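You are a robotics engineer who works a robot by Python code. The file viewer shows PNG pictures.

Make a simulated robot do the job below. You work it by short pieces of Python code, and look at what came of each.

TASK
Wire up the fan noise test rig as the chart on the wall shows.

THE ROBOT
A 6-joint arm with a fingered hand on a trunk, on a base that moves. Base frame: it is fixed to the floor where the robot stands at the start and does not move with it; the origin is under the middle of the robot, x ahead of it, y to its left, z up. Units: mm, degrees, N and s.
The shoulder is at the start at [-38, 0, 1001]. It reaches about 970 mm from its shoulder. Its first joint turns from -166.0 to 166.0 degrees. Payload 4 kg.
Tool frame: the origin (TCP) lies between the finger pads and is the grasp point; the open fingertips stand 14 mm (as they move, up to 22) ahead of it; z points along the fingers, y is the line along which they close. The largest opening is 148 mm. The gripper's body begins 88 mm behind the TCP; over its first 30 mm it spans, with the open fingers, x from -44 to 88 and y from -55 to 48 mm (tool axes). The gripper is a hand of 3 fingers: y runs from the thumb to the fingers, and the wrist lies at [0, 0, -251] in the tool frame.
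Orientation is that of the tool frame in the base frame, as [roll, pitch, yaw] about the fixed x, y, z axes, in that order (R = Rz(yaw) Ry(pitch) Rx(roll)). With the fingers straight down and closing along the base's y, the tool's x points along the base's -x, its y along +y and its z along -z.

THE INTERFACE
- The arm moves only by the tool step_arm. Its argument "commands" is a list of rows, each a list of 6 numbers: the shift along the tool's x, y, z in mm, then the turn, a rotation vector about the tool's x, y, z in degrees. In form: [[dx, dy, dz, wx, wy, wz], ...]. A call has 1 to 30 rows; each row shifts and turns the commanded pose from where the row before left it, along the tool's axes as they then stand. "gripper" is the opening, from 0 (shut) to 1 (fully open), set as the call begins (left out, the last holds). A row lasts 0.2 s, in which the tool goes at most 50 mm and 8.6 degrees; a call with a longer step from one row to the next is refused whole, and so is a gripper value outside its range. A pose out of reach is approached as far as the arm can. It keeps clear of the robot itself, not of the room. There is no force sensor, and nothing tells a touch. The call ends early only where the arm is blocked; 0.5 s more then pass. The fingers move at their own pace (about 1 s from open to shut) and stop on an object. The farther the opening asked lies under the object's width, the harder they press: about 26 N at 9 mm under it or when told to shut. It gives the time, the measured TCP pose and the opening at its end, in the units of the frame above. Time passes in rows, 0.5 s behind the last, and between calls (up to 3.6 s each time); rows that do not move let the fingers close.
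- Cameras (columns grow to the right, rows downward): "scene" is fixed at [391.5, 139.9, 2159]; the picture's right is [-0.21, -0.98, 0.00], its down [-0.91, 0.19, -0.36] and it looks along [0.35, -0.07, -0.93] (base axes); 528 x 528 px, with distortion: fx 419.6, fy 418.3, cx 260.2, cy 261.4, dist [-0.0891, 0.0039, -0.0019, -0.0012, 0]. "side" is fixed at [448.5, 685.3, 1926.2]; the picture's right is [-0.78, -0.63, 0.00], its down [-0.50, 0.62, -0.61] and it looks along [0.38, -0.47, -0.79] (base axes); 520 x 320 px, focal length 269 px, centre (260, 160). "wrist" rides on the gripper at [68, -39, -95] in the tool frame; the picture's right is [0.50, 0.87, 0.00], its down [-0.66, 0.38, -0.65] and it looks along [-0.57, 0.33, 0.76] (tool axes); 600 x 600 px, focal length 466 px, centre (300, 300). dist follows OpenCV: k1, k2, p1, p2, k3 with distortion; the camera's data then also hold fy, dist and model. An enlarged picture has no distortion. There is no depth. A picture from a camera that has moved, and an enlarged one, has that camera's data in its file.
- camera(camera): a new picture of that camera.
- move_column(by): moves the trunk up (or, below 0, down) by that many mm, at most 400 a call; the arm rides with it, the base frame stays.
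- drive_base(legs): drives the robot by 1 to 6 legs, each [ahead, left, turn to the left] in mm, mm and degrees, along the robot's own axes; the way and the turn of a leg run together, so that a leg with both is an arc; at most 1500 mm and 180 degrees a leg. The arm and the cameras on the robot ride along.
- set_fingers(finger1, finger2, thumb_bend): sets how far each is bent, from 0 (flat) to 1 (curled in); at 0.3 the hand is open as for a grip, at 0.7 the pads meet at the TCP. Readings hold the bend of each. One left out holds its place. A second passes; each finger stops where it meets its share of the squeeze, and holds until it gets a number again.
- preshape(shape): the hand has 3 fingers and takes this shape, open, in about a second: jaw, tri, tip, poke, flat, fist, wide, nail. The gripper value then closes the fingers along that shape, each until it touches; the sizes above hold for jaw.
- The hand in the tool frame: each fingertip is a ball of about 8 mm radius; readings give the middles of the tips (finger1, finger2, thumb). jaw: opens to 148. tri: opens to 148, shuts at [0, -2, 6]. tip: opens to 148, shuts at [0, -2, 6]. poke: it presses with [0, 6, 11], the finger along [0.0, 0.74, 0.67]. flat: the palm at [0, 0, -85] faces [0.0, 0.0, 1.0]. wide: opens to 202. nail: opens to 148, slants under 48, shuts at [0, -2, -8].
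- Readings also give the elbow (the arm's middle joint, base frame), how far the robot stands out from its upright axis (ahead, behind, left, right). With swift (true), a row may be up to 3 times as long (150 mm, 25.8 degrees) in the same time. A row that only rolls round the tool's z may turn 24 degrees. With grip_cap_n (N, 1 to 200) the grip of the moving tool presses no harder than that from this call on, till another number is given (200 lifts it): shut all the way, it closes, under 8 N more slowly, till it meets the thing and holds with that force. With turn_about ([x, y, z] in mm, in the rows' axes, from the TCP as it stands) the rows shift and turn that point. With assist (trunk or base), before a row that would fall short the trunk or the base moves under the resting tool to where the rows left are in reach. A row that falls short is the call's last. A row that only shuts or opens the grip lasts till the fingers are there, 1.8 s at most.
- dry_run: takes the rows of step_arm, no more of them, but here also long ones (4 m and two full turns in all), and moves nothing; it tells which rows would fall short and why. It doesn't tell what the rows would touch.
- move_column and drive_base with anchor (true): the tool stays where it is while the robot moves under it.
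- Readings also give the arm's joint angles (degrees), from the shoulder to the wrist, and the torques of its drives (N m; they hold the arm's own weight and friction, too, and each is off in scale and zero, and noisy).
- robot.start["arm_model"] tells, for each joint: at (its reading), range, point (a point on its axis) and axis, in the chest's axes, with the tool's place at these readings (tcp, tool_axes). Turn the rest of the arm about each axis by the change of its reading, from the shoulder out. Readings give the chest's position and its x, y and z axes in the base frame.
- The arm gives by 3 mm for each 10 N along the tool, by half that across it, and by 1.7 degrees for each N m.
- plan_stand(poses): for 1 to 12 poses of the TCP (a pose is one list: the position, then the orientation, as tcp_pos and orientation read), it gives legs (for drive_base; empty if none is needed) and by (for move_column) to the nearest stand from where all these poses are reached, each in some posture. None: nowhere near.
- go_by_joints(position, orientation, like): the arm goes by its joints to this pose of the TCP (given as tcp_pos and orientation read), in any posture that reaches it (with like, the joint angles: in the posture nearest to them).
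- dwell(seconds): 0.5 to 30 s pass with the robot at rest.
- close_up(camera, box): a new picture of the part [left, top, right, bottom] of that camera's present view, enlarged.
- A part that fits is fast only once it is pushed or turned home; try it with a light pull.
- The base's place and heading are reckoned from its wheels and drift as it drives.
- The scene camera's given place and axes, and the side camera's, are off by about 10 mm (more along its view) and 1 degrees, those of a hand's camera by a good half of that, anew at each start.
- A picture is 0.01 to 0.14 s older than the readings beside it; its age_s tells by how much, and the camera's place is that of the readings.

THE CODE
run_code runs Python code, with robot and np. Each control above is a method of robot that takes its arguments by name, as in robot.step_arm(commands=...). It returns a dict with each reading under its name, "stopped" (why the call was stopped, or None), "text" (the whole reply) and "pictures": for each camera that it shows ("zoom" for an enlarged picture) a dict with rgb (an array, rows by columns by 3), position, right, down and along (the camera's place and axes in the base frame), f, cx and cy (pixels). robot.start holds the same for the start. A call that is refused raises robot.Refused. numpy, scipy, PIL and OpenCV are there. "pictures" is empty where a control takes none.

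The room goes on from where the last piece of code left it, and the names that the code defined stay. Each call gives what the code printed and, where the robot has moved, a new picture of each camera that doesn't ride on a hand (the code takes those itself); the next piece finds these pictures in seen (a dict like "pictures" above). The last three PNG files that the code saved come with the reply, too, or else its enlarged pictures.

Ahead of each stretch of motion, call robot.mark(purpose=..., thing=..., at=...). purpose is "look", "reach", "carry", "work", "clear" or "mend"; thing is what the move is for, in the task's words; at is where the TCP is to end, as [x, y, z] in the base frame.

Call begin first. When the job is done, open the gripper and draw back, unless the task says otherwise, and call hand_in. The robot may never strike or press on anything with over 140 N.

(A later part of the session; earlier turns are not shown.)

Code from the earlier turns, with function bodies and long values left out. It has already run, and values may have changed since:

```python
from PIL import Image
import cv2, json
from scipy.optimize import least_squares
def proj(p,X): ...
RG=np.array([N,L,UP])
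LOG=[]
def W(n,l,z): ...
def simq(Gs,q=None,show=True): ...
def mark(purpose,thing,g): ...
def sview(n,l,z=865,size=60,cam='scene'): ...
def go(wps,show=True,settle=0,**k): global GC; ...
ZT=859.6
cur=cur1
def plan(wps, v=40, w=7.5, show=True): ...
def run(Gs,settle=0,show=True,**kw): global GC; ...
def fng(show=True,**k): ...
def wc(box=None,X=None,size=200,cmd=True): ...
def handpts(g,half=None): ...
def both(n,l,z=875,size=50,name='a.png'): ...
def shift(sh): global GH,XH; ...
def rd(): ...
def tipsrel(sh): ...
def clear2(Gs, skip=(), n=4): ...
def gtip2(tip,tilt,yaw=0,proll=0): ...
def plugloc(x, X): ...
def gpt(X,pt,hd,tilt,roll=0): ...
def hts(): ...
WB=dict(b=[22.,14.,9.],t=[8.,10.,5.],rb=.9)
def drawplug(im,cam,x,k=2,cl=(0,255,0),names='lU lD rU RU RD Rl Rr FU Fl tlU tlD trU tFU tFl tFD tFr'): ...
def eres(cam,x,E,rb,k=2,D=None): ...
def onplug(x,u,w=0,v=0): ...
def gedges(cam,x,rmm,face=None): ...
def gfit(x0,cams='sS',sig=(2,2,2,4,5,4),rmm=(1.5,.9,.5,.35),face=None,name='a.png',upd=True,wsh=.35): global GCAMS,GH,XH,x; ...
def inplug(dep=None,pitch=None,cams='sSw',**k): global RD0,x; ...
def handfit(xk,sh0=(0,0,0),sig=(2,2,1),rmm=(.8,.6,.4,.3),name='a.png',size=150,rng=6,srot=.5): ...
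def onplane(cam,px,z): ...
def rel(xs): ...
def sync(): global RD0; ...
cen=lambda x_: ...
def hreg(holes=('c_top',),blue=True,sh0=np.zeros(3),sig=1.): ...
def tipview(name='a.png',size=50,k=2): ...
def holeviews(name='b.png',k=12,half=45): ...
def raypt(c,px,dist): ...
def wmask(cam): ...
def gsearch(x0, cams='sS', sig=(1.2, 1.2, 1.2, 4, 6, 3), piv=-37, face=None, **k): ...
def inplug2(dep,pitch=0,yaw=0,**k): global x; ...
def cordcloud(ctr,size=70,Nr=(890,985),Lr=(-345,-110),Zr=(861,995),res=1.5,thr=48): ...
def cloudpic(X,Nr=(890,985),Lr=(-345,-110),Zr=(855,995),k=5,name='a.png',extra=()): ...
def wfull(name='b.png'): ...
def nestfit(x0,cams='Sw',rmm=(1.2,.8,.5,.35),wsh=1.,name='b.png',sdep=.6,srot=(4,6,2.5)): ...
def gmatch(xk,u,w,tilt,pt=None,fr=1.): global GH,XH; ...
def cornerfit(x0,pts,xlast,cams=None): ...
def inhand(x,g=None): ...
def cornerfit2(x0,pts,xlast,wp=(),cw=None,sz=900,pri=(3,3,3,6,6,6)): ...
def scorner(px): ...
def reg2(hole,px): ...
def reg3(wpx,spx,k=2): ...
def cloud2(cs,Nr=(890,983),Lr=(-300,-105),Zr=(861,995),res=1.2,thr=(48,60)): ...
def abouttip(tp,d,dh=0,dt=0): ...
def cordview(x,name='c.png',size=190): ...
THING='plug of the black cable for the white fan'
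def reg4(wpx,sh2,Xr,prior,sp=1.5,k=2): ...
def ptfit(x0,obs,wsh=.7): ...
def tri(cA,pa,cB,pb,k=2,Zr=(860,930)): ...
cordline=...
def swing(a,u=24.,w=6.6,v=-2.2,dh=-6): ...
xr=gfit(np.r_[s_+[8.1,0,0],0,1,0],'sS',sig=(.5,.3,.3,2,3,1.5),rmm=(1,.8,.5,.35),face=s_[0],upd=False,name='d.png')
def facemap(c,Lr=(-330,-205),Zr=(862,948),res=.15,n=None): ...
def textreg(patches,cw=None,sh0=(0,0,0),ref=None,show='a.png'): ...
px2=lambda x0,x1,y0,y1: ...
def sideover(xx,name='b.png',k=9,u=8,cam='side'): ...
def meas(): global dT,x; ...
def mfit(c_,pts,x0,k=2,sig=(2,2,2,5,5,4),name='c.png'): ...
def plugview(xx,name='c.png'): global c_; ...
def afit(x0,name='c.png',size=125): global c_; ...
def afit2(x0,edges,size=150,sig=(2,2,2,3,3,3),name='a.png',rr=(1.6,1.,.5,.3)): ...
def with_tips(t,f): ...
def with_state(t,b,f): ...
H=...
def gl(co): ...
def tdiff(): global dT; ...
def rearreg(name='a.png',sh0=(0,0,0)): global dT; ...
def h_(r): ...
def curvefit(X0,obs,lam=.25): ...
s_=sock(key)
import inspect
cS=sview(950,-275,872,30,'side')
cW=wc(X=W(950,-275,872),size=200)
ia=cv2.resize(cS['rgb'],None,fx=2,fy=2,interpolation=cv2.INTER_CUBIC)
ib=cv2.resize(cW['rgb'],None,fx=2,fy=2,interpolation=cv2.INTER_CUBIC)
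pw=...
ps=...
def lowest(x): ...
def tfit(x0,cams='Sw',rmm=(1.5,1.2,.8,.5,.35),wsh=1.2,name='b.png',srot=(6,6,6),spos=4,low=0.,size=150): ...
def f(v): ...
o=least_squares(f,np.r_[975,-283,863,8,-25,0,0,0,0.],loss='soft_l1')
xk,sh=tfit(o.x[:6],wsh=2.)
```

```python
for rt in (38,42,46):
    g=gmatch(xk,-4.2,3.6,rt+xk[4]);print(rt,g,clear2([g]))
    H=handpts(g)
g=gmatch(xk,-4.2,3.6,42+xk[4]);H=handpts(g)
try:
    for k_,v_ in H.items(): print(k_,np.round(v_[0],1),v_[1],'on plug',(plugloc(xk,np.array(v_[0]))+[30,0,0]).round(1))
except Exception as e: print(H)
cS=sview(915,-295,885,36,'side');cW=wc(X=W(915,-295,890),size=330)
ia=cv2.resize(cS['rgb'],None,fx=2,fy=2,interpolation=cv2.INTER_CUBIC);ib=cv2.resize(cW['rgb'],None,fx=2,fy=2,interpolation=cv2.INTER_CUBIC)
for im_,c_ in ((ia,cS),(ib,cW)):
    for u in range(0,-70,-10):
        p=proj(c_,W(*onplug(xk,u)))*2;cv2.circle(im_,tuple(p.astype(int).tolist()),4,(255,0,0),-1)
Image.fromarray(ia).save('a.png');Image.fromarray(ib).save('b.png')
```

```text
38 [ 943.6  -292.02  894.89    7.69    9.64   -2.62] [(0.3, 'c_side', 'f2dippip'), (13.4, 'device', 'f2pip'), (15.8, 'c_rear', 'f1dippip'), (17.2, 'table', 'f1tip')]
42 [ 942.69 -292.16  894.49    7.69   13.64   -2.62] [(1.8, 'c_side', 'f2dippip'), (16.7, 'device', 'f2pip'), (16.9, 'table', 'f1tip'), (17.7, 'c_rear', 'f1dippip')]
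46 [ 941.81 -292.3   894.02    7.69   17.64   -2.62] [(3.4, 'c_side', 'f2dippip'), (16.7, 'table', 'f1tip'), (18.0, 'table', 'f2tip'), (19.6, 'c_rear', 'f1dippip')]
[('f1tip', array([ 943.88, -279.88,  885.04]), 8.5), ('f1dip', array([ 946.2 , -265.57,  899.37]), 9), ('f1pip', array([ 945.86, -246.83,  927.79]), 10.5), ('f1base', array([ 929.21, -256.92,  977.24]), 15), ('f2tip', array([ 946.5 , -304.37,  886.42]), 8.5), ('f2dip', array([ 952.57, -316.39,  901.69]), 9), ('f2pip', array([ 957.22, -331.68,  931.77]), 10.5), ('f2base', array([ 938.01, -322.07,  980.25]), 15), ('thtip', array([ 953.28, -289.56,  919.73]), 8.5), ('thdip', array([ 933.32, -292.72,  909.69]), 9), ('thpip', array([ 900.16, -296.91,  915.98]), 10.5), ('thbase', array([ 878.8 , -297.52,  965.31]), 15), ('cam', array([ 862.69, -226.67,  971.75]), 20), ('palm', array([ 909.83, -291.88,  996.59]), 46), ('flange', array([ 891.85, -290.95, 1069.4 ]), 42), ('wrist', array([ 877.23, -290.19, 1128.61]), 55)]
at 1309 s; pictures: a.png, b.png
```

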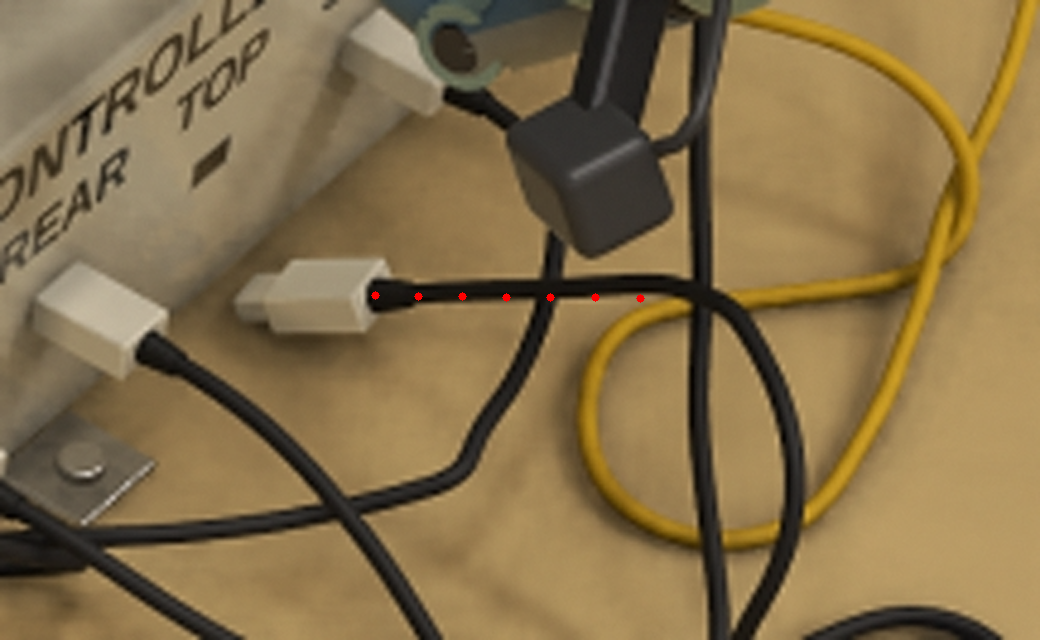

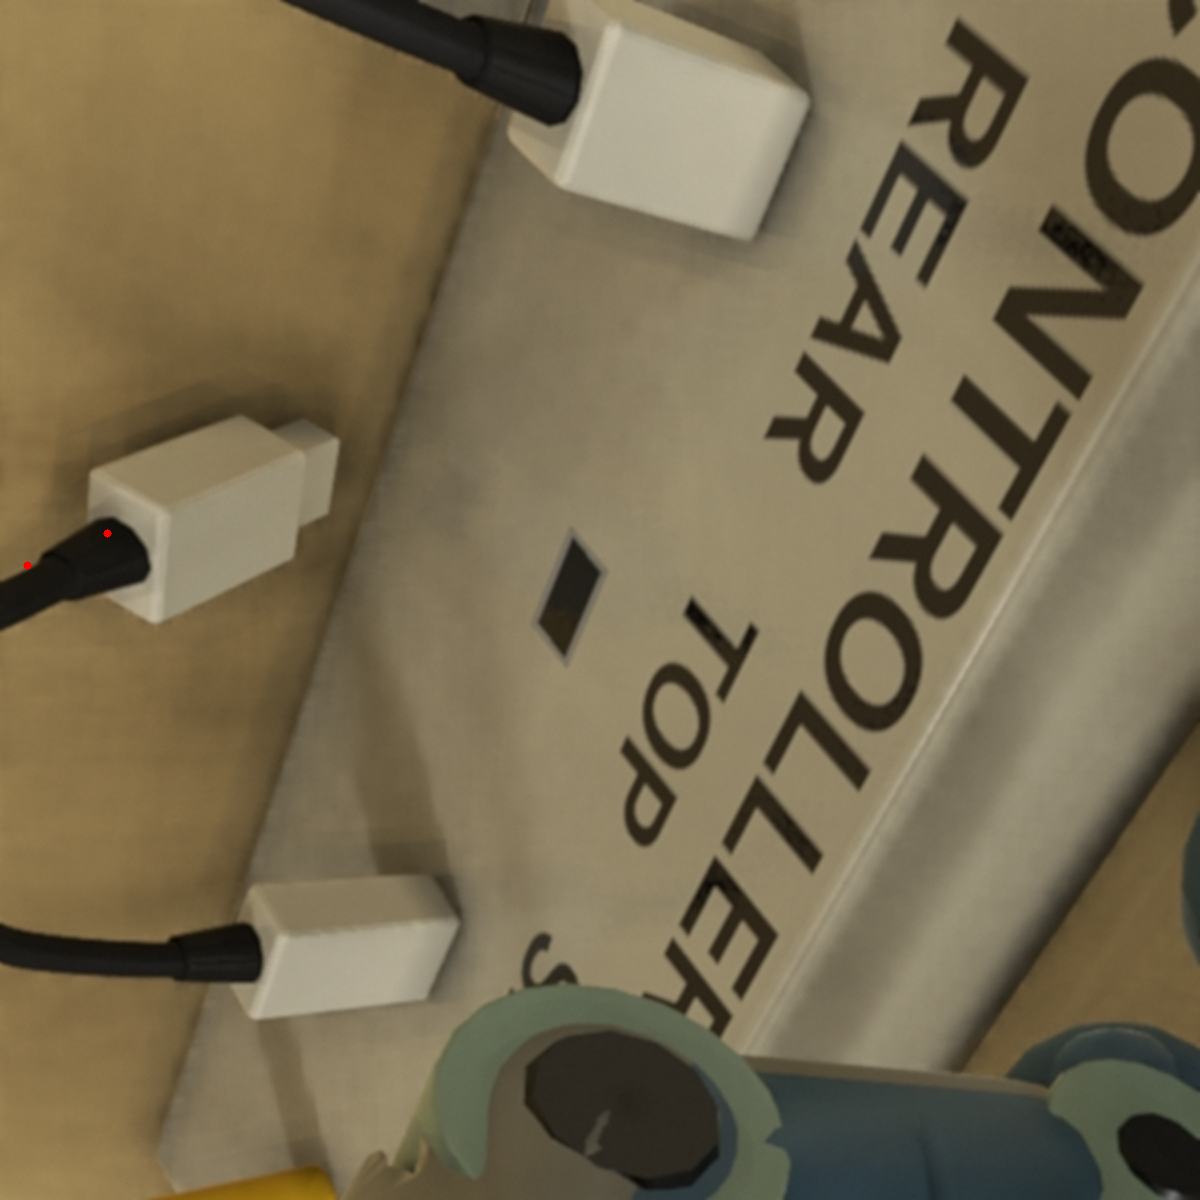

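```python
P66=np.array([0,7.2,6.]);xk[5]=-1
def withtips(t,fn):
    sv=cur['fingertips'];cur['fingertips']=t
    try: return fn()
    finally: cur['fingertips']=sv
T66=[[13.5,7.2,6],[-13.5,7.2,6],[0,28,-38]];T63=[[18,10,6],[-18,10,6],[0,28,-38]]
for tl,hd,ro in ((17,7,-1),(17,4,4),(17,4,-6),(19,4,6),(19,4,8)):
    g=gpt(onplug(xk,-5.2,1.8),P66,hd,tl,ro);print(tl,hd,ro,withtips(T66,lambda:clear2([g])[:3]))
gF=gpt(onplug(xk,-5.2,1.8),P66,4,18,0)
gH=gpt(onplug(xk,-5.2,1.8)+[-4,1,27],P66,5,18,0)
wp=[gpt(np.array([948,-270,955.]),P66,4,31,1),gH]
Gs,ok=plan(wp,v=12,w=4.5);simq(Gs);cl=withtips(T63,lambda:clear2(Gs));print(cl,len(Gs))
if ok and cl[0][0]>4:
    mark('mend',THING,gF);run(Gs,settle=1);fng(a=.66,b=.66)
    x1,sh=tfit(xk,'S',name='c.png');
    sh=handfit(x1,sig=(2,2,1.5),name='b.png');print(sh)
    wfull('a.png')
```

```text
17 7 -1 [(1.4, 'c_side', 'f2dippip'), (11.7, 'table', 'f1tip'), (12.2, 'table', 'f2tip')]
17 4 4 [(1.9, 'c_side', 'f2dippip'), (10.9, 'table', 'f2tip'), (12.9, 'table', 'f1tip')]
17 4 -6 [(4.2, 'c_side', 'f2dippip'), (10.4, 'table', 'f1tip'), (13.4, 'table', 'f2tip')]
19 4 6 [(2.7, 'c_side', 'f2dippip'), (10.4, 'table', 'f2tip'), (13.5, 'table', 'f1tip')]
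19 4 8 [(2.7, 'c_side', 'f2dippip'), (9.9, 'table', 'f2tip'), (14.0, 'table', 'f1tip')]
10 rows 1 0 every row is in reach []
n 10 end q [ 26.  26.  64.  16.  63. -35.] min [ 26.  14.  64.  16.  40. -50.] max [ 27.  26.  81.  41.  63. -35.] step [0. 2. 3. 4. 4. 3.] err 0.0
[(10.2, 'c_side', 'f2tipdip'), (22.0, 'device', 'f2tip'), (23.7, 'fans', 'f2pip'), (24.0, 'device', 'f1tip')] 10
t 1311.4 g [ 935.13 -291.86  922.14    4.67   18.2    -0.1 ] err [-4.09 -0.25  1.33 -0.33  0.2  -0.1 ] q [ 26.2  25.6  65.2  16.5  62.1 -35.4] tips [[18.1, 11.3, 5.9], [-18.0, 10.2, 6.6]]
t 1312.3 bend [0.66, 0.66, 1.0] [[12.5, 7.6, 6.4], [-13.1, 8.2, 6.1], [-0.4, 27.8, -38.2]] w 35.3
plug [ 977.06 -289.09  862.02    5.43  -29.28   -3.4 ] hand shift [-0. -0. -0.]
hand shift [-1.19  2.04  1.79] rot [ 0.9  -0.42  0.56] ray [ 0.61 -0.35 -0.71] n 34
[-1.19  2.04  1.79]
at 1312 s; pictures: scene, side, c.png, b.png, a.png
```

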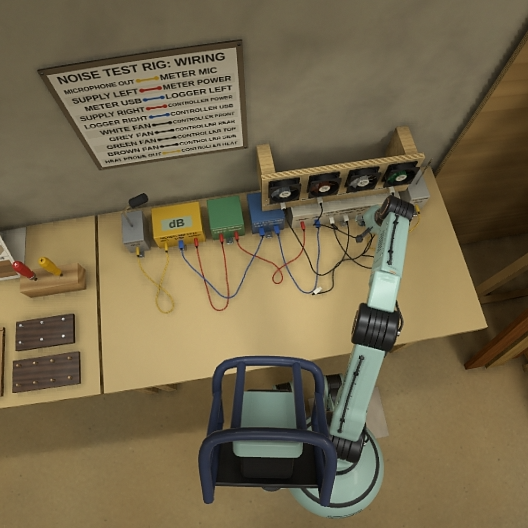

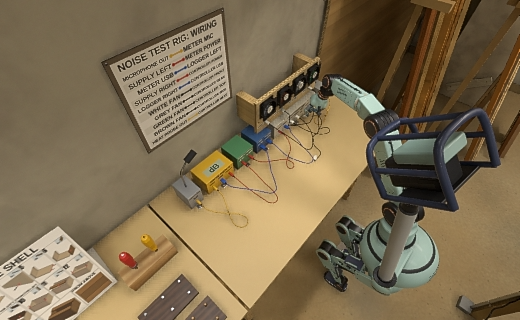

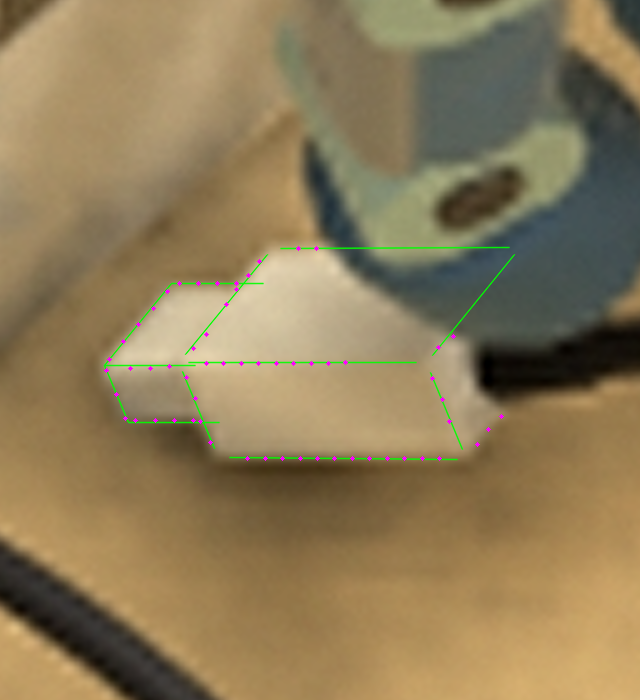

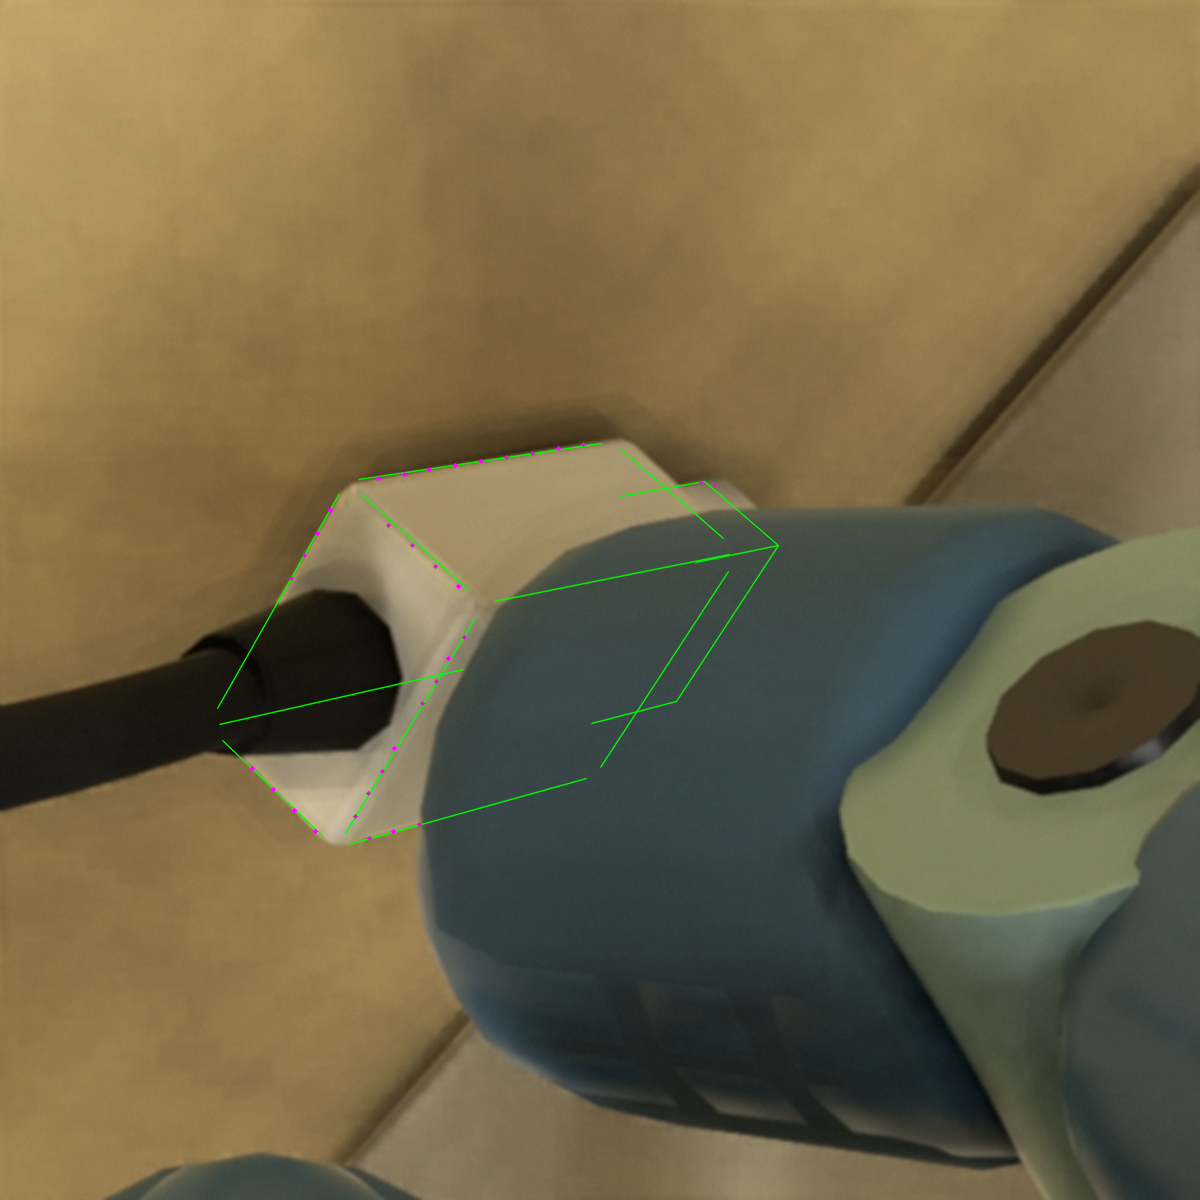

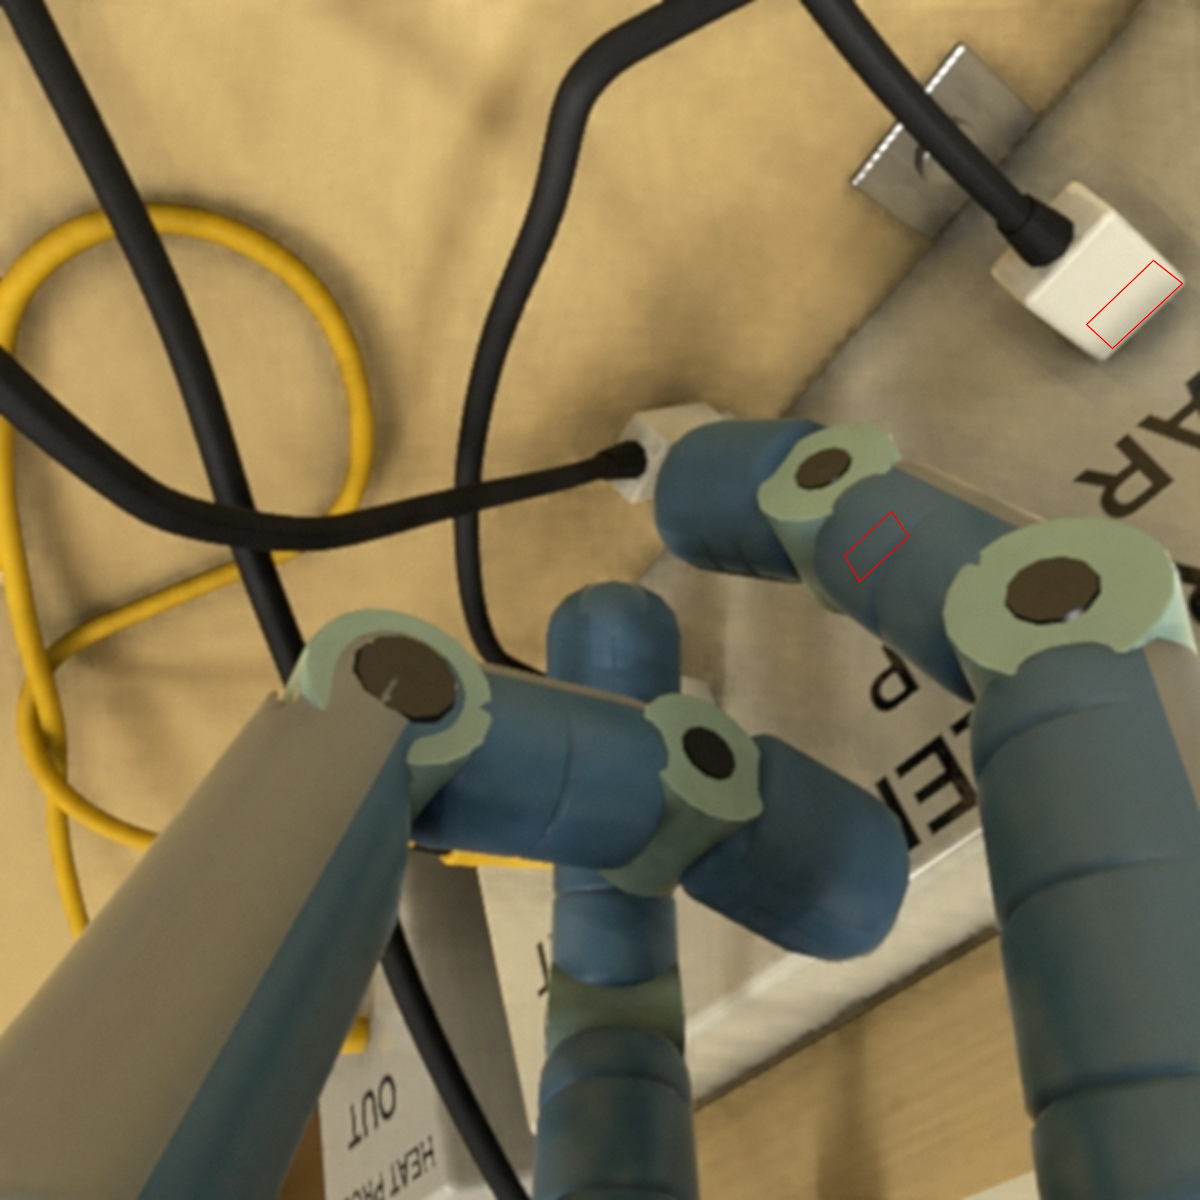

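```python
xk=np.r_[(xk[:3]+x1[:3])/2,6.2,-28.8,-2]
shA=sh.copy();shB=handfit(xr,sh0=shA,sig=(3,3,3),name='c.png')
cp=RG@wc(X=W(*onplug(xk,5)),size=150)['position']
A_=[];b_=[]
for X,s1 in ((onplug(xk,5),shA),(onplug(xr,8),shB)):
    u=X-cp;u/=np.linalg.norm(u);Pm=np.eye(3)-np.outer(u,u);A_+=[Pm/.4,u[None]/3];b_+=[Pm@s1/.4,[u@s1/3]]
o=np.linalg.lstsq(np.vstack(A_),np.concatenate(b_),rcond=None)[0];u=onplug(xk,5)-cp;u/=np.linalg.norm(u)
sh=shA+u*(u@(o-shA));print('joint',o,'used',sh)
shift(sh);RD0=rd()
gF=gpt(onplug(xk,-7.2,2.6),P66,5,17,-2)
go([gF+[-1.5,0,10,0,0,0],gF],cmd=True,v=7,w=2,settle=1)
x1,s2=tfit(xk,'S',name='c.png');s3=handfit(x1,sig=(1,1,1),name='b.png',rng=3)
print('tips on plug',[(plugloc(x1,p+s_+s3)+[30,0,0]).round(1) for p in tipsrel(np.zeros(3))[:2]]);cordview(x1-np.r_[s3,0,0,0],'a.png')
```

```text
hand shift [-0.81  0.86  1.27] rot [-0.07 -0.49  0.98] ray [ 0.79  0.   -0.62] n 66
joint [0.06 1.07 0.41] used [0.03 1.25 0.28]
t 1314.2 g [ 939.1  -293.62  897.75    5.07   17.1    -1.8 ] err [-3.01 -1.42  2.02  0.07  0.1   0.2 ] q [ 25.2  27.   66.5  14.4  59.3 -35. ] tips [[12.5, 7.6, 6.4], [-13.6, 6.8, 5.9]]
plug [ 977.76 -291.82  861.89    5.75  -26.69    0.65] hand shift [-0. -0. -0.]
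hand shift [ 1.03 -0.96  1.81] rot [-0.14  0.15  0.1 ] ray [ 0.65 -0.42 -0.63] n 5
tips on plug [array([-6.6, 14.2,  5.5]), array([ -8.2, -11.9,   6.3])]
at 1314 s; pictures: scene, side, c.png, b.png, a.png
```

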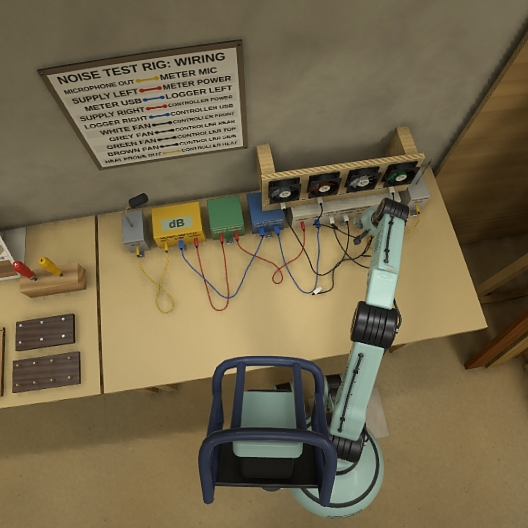

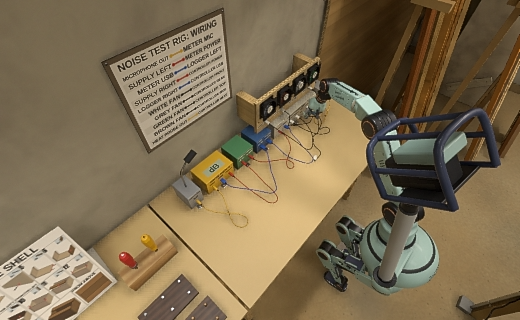

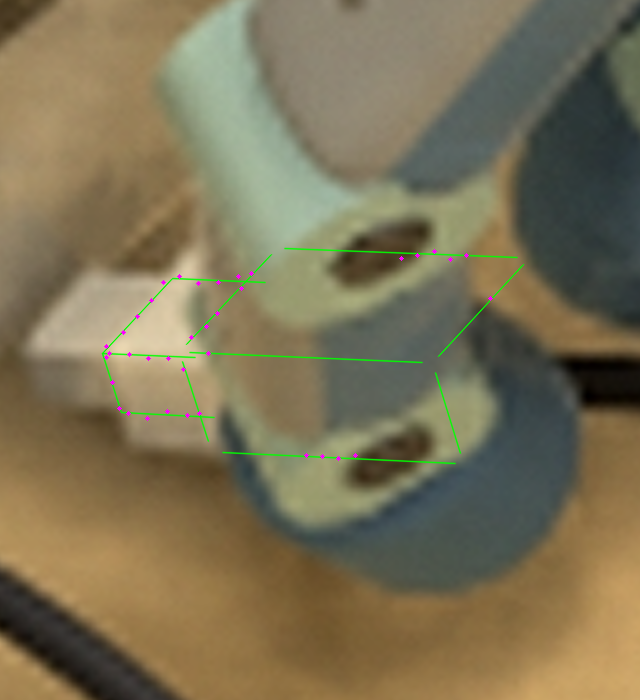

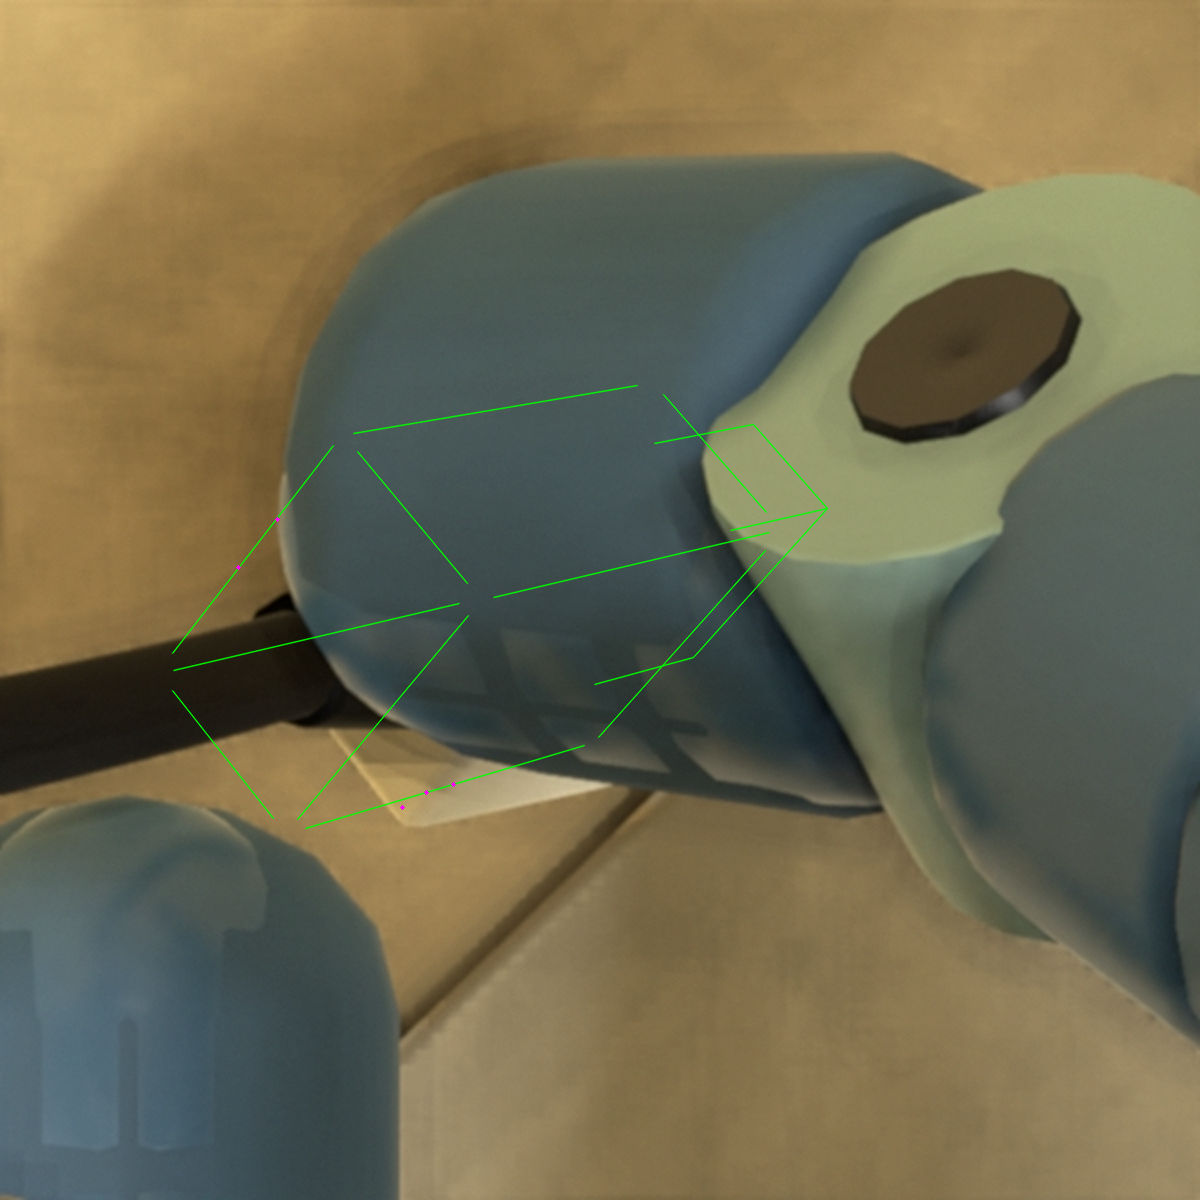

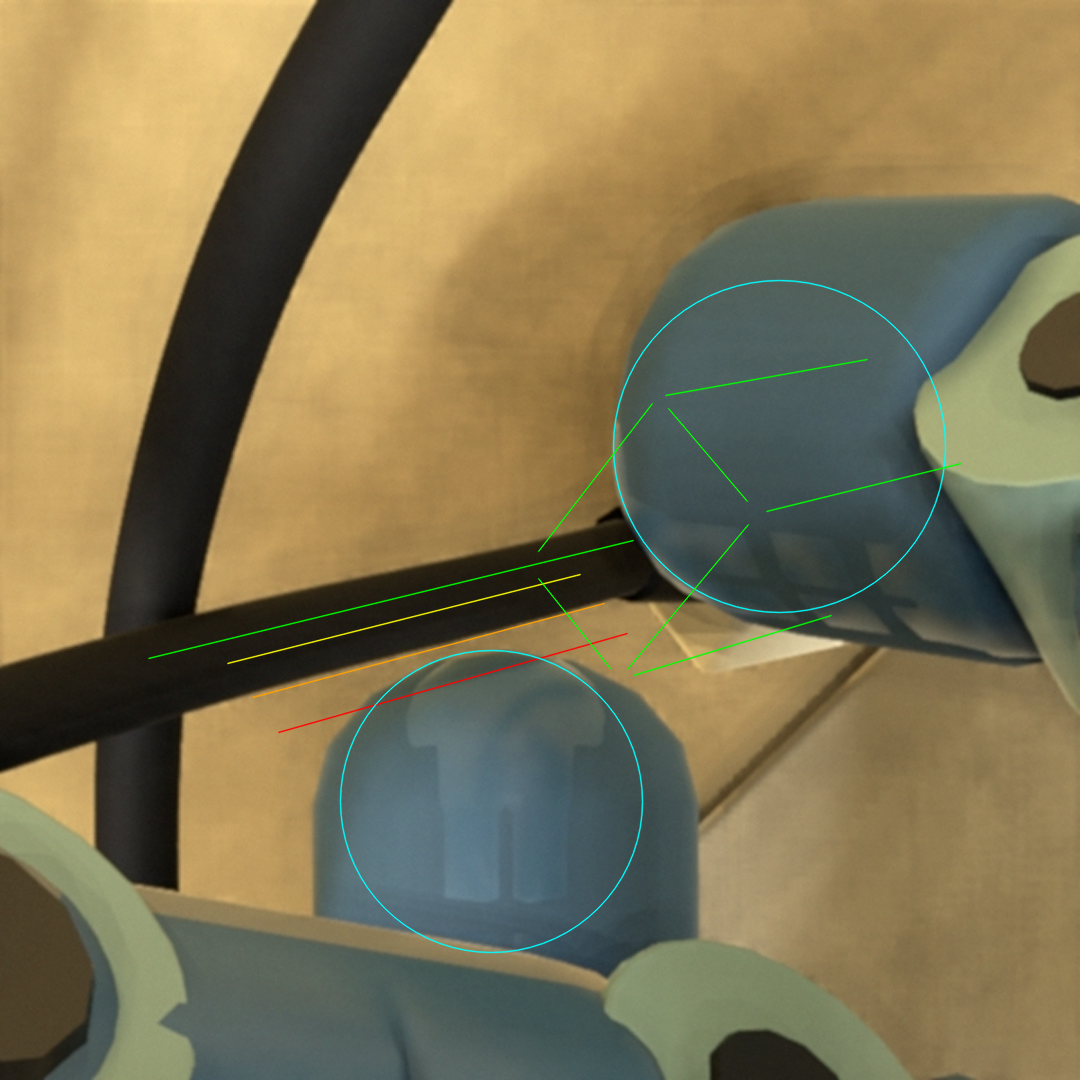

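```python
cW=wc(X=W(*onplug(x1,15)),size=150)
x2,_=tfit(np.r_[983.2,-288.5,862,5,-26,-1],'S',name='c.png',rmm=(1.5,1.2,.8,.5,.35),srot=(3,3,2),spos=2)
cS=sview(*onplug(x2,15),14,'side')
def f(v):
    sc=cW['f']/np.linalg.norm(W(*x2[:3])-cW['position']);r=[]
    for (u,vv,w),p in (((0,-7,4.5),(406,829)),((-9,0,0),(297,661))): r.append((proj(cW,W(*(onplug(v[:6],u,w,vv)+v[6:])))-(np.array(p)-.5)/2)/sc/.25)
    for (a,b),p in ((((0,-7,4.5),(22,-7,4.5)),(608,787)),(((0,-7,4.5),(0,-7,-4.5)),(330,731)),(((-9,0,0),(-30,0,0)),(0,737))):
        pa,pb=[proj(cW,W(*(onplug(v[:6],q[0],q[2],q[1])+v[6:]))) for q in (a,b)];t_=(pb-pa)/np.linalg.norm(pb-pa);d=(np.array(p)-.5)/2-pa;r.append([(d[0]*t_[1]-d[1]*t_[0])/sc/(.25 if p[0] else .8)])
    return np.r_[np.concatenate(r),(v[:3]-x2[:3])/.4,(v[3:6]-x2[3:])/[2.5,2.5,3],v[6:]/.7,lowest(v[:6])/.2]
o=least_squares(f,np.r_[x2,0,0,0.]);print(o.x.round(2),o.fun.round(1));x3=o.x[:6];s3=-o.x[6:]
print('tips on plug',[(plugloc(x3,p+s_+s3)+[30,0,0]).round(1) for p in tipsrel(np.zeros(3))[:2]]);cordview(x3-np.r_[s3,0,0,0],'a.png')
for tl,hd,ro in ((17,5,-2),(19,3,-2),(19,3,-6),(21,2,-4)):
    g=gpt(onplug(x3,-5.2,1.8),P66,hd,tl,ro);print(tl,hd,ro,g,clear2([g])[:3])
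print(cur['joint torques']);wfull('b.png')
```

```text
plug [ 982.54 -288.32  861.9     8.17  -24.93   -0.47] hand shift [-0. -0. -0.]
[ 982.43 -288.26  861.97    6.17  -24.2     2.22   -0.36    0.21   -0.7 ] [ 0.5  1.3 -0.4 -0.2 -0.3  0.2  1.1 -0.3  0.2  0.2 -0.8  0.3  0.9 -0.5  0.3 -1.  -0.4]
tips on plug [array([-10.8,  12.2,   3.4]), array([-12.6, -13.8,   4.9])]
17 5 -2 [ 947.41 -291.56  891.51    5.     17.     -2.  ] [(-1.8, 'c_side', 'f2dippip'), (8.8, 'table', 'f1tip'), (10.1, 'table', 'f2tip')]
19 3 -2 [ 946.95 -291.46  891.37    3.     19.     -2.  ] [(0.1, 'c_side', 'f2dippip'), (8.9, 'table', 'f1tip'), (10.1, 'table', 'f2tip')]
19 3 -6 [ 946.9  -290.53  891.3     3.     19.     -6.  ] [(1.2, 'c_side', 'f2dippip'), (7.9, 'table', 'f1tip'), (11.1, 'table', 'f2tip')]
21 2 -4 [ 946.48 -290.95  891.19    2.     21.     -4.  ] [(1.9, 'c_side', 'f2dippip'), (8.4, 'table', 'f1tip'), (10.6, 'table', 'f2tip')]
[3.83, -22.07, 0.42, -7.24, 0.14, -0.53, 0.15]
at 1314 s; pictures: c.png, a.png, b.png
```

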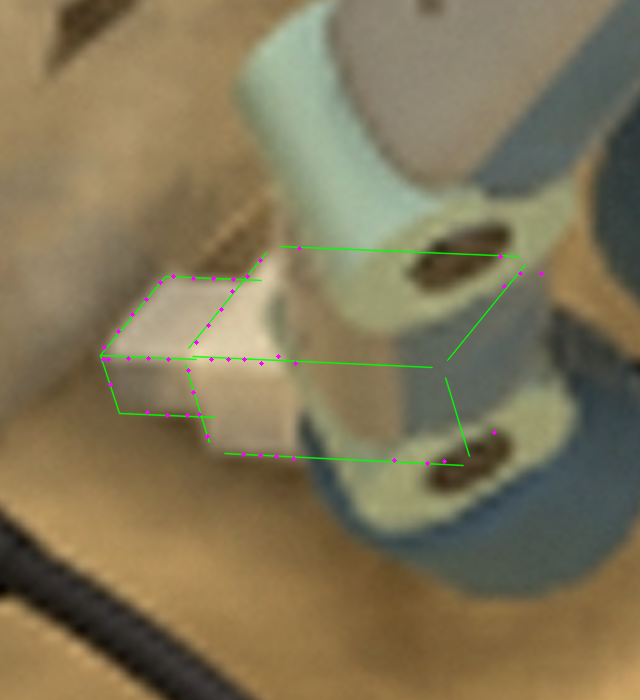

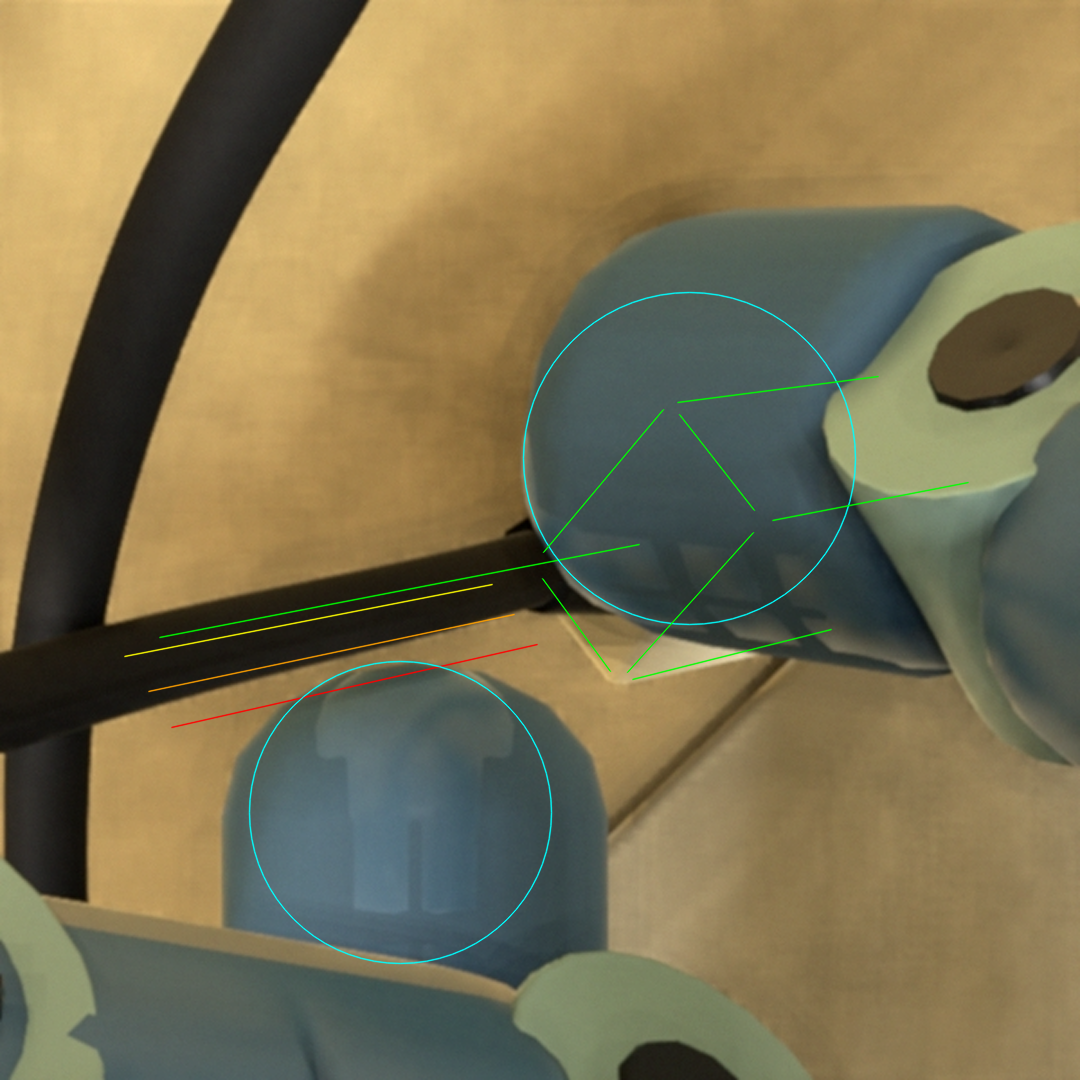

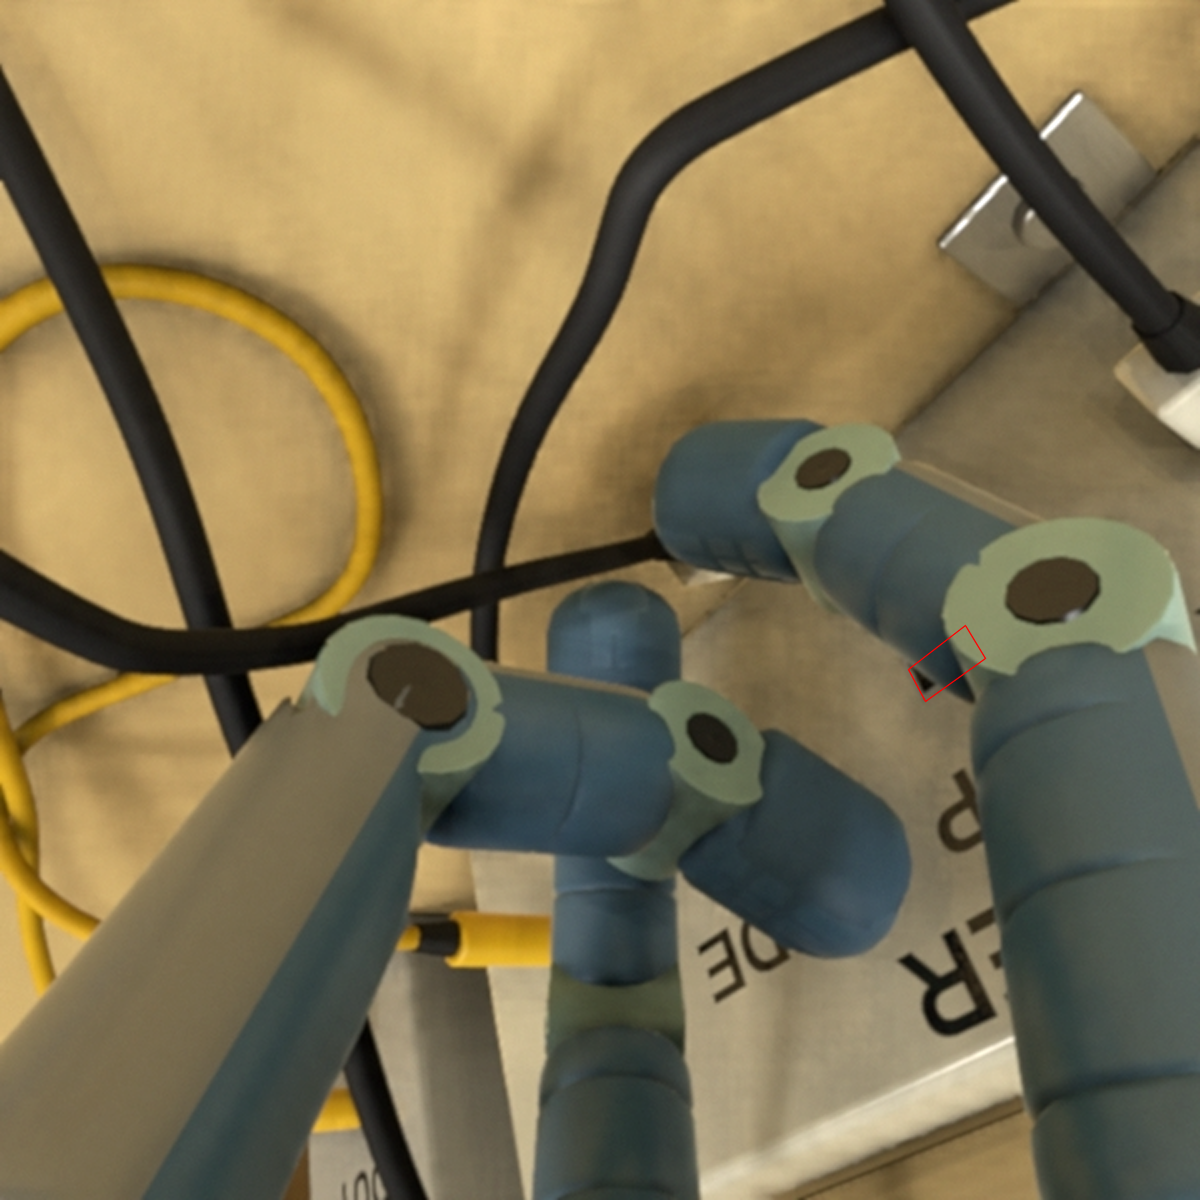

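```python
shift(s3*.8);RD0=rd()
xk=x3.copy();xk[4]=-21;xk[5]=0;xk[0]+=.2;xk[2]-=lowest(xk)
gF=gpt(onplug(xk,-5.6,1.8),P66,3.5,21,-2.5);print(gF,clear2([gF])[:3])
Gs,ok=plan([gF],v=3.5,w=1.5);run(Gs,settle=1)
x2,_=tfit(xk,'S',name='c.png',rmm=(1.5,1.2,.8,.5,.35),srot=(3,3,2),spos=1)
print('tips on plug',[(plugloc(xk,p+s_)+[30,0,0]).round(1) for p in tipsrel(np.zeros(3))[:2]],cur['joint torques']);cordview(xk,'a.png')
both(*onplug(xk,5),24,'b.png')
```

```text
[ 945.46 -291.48  889.54    3.5    21.     -2.5 ] [(1.6, 'c_side', 'f2dippip'), (7.1, 'table', 'f1tip'), (8.5, 'table', 'f2tip')]
3 rows 1 0 every row is in reach []
t 1315.5 g [ 941.52 -292.95  890.54    3.47   20.9    -2.8 ] err [-3.94 -1.47  1.   -0.03 -0.1  -0.3 ] q [ 25.   24.9  72.1  16.   52.  -35.3] tips [[12.5, 7.6, 6.4], [-12.8, 7.8, 6.9]]
plug [ 983.26 -288.92  862.05    5.84  -19.55   -0.74] hand shift [-0. -0. -0.]
tips on plug [array([-4.3, 12.4,  1.5]), array([ -5.3, -12.8,   1.8])] [4.17, -20.27, 0.24, -7.4, 0.07, -0.29, 0.08]
at 1315 s; pictures: scene, side, c.png, a.png, b.png
```

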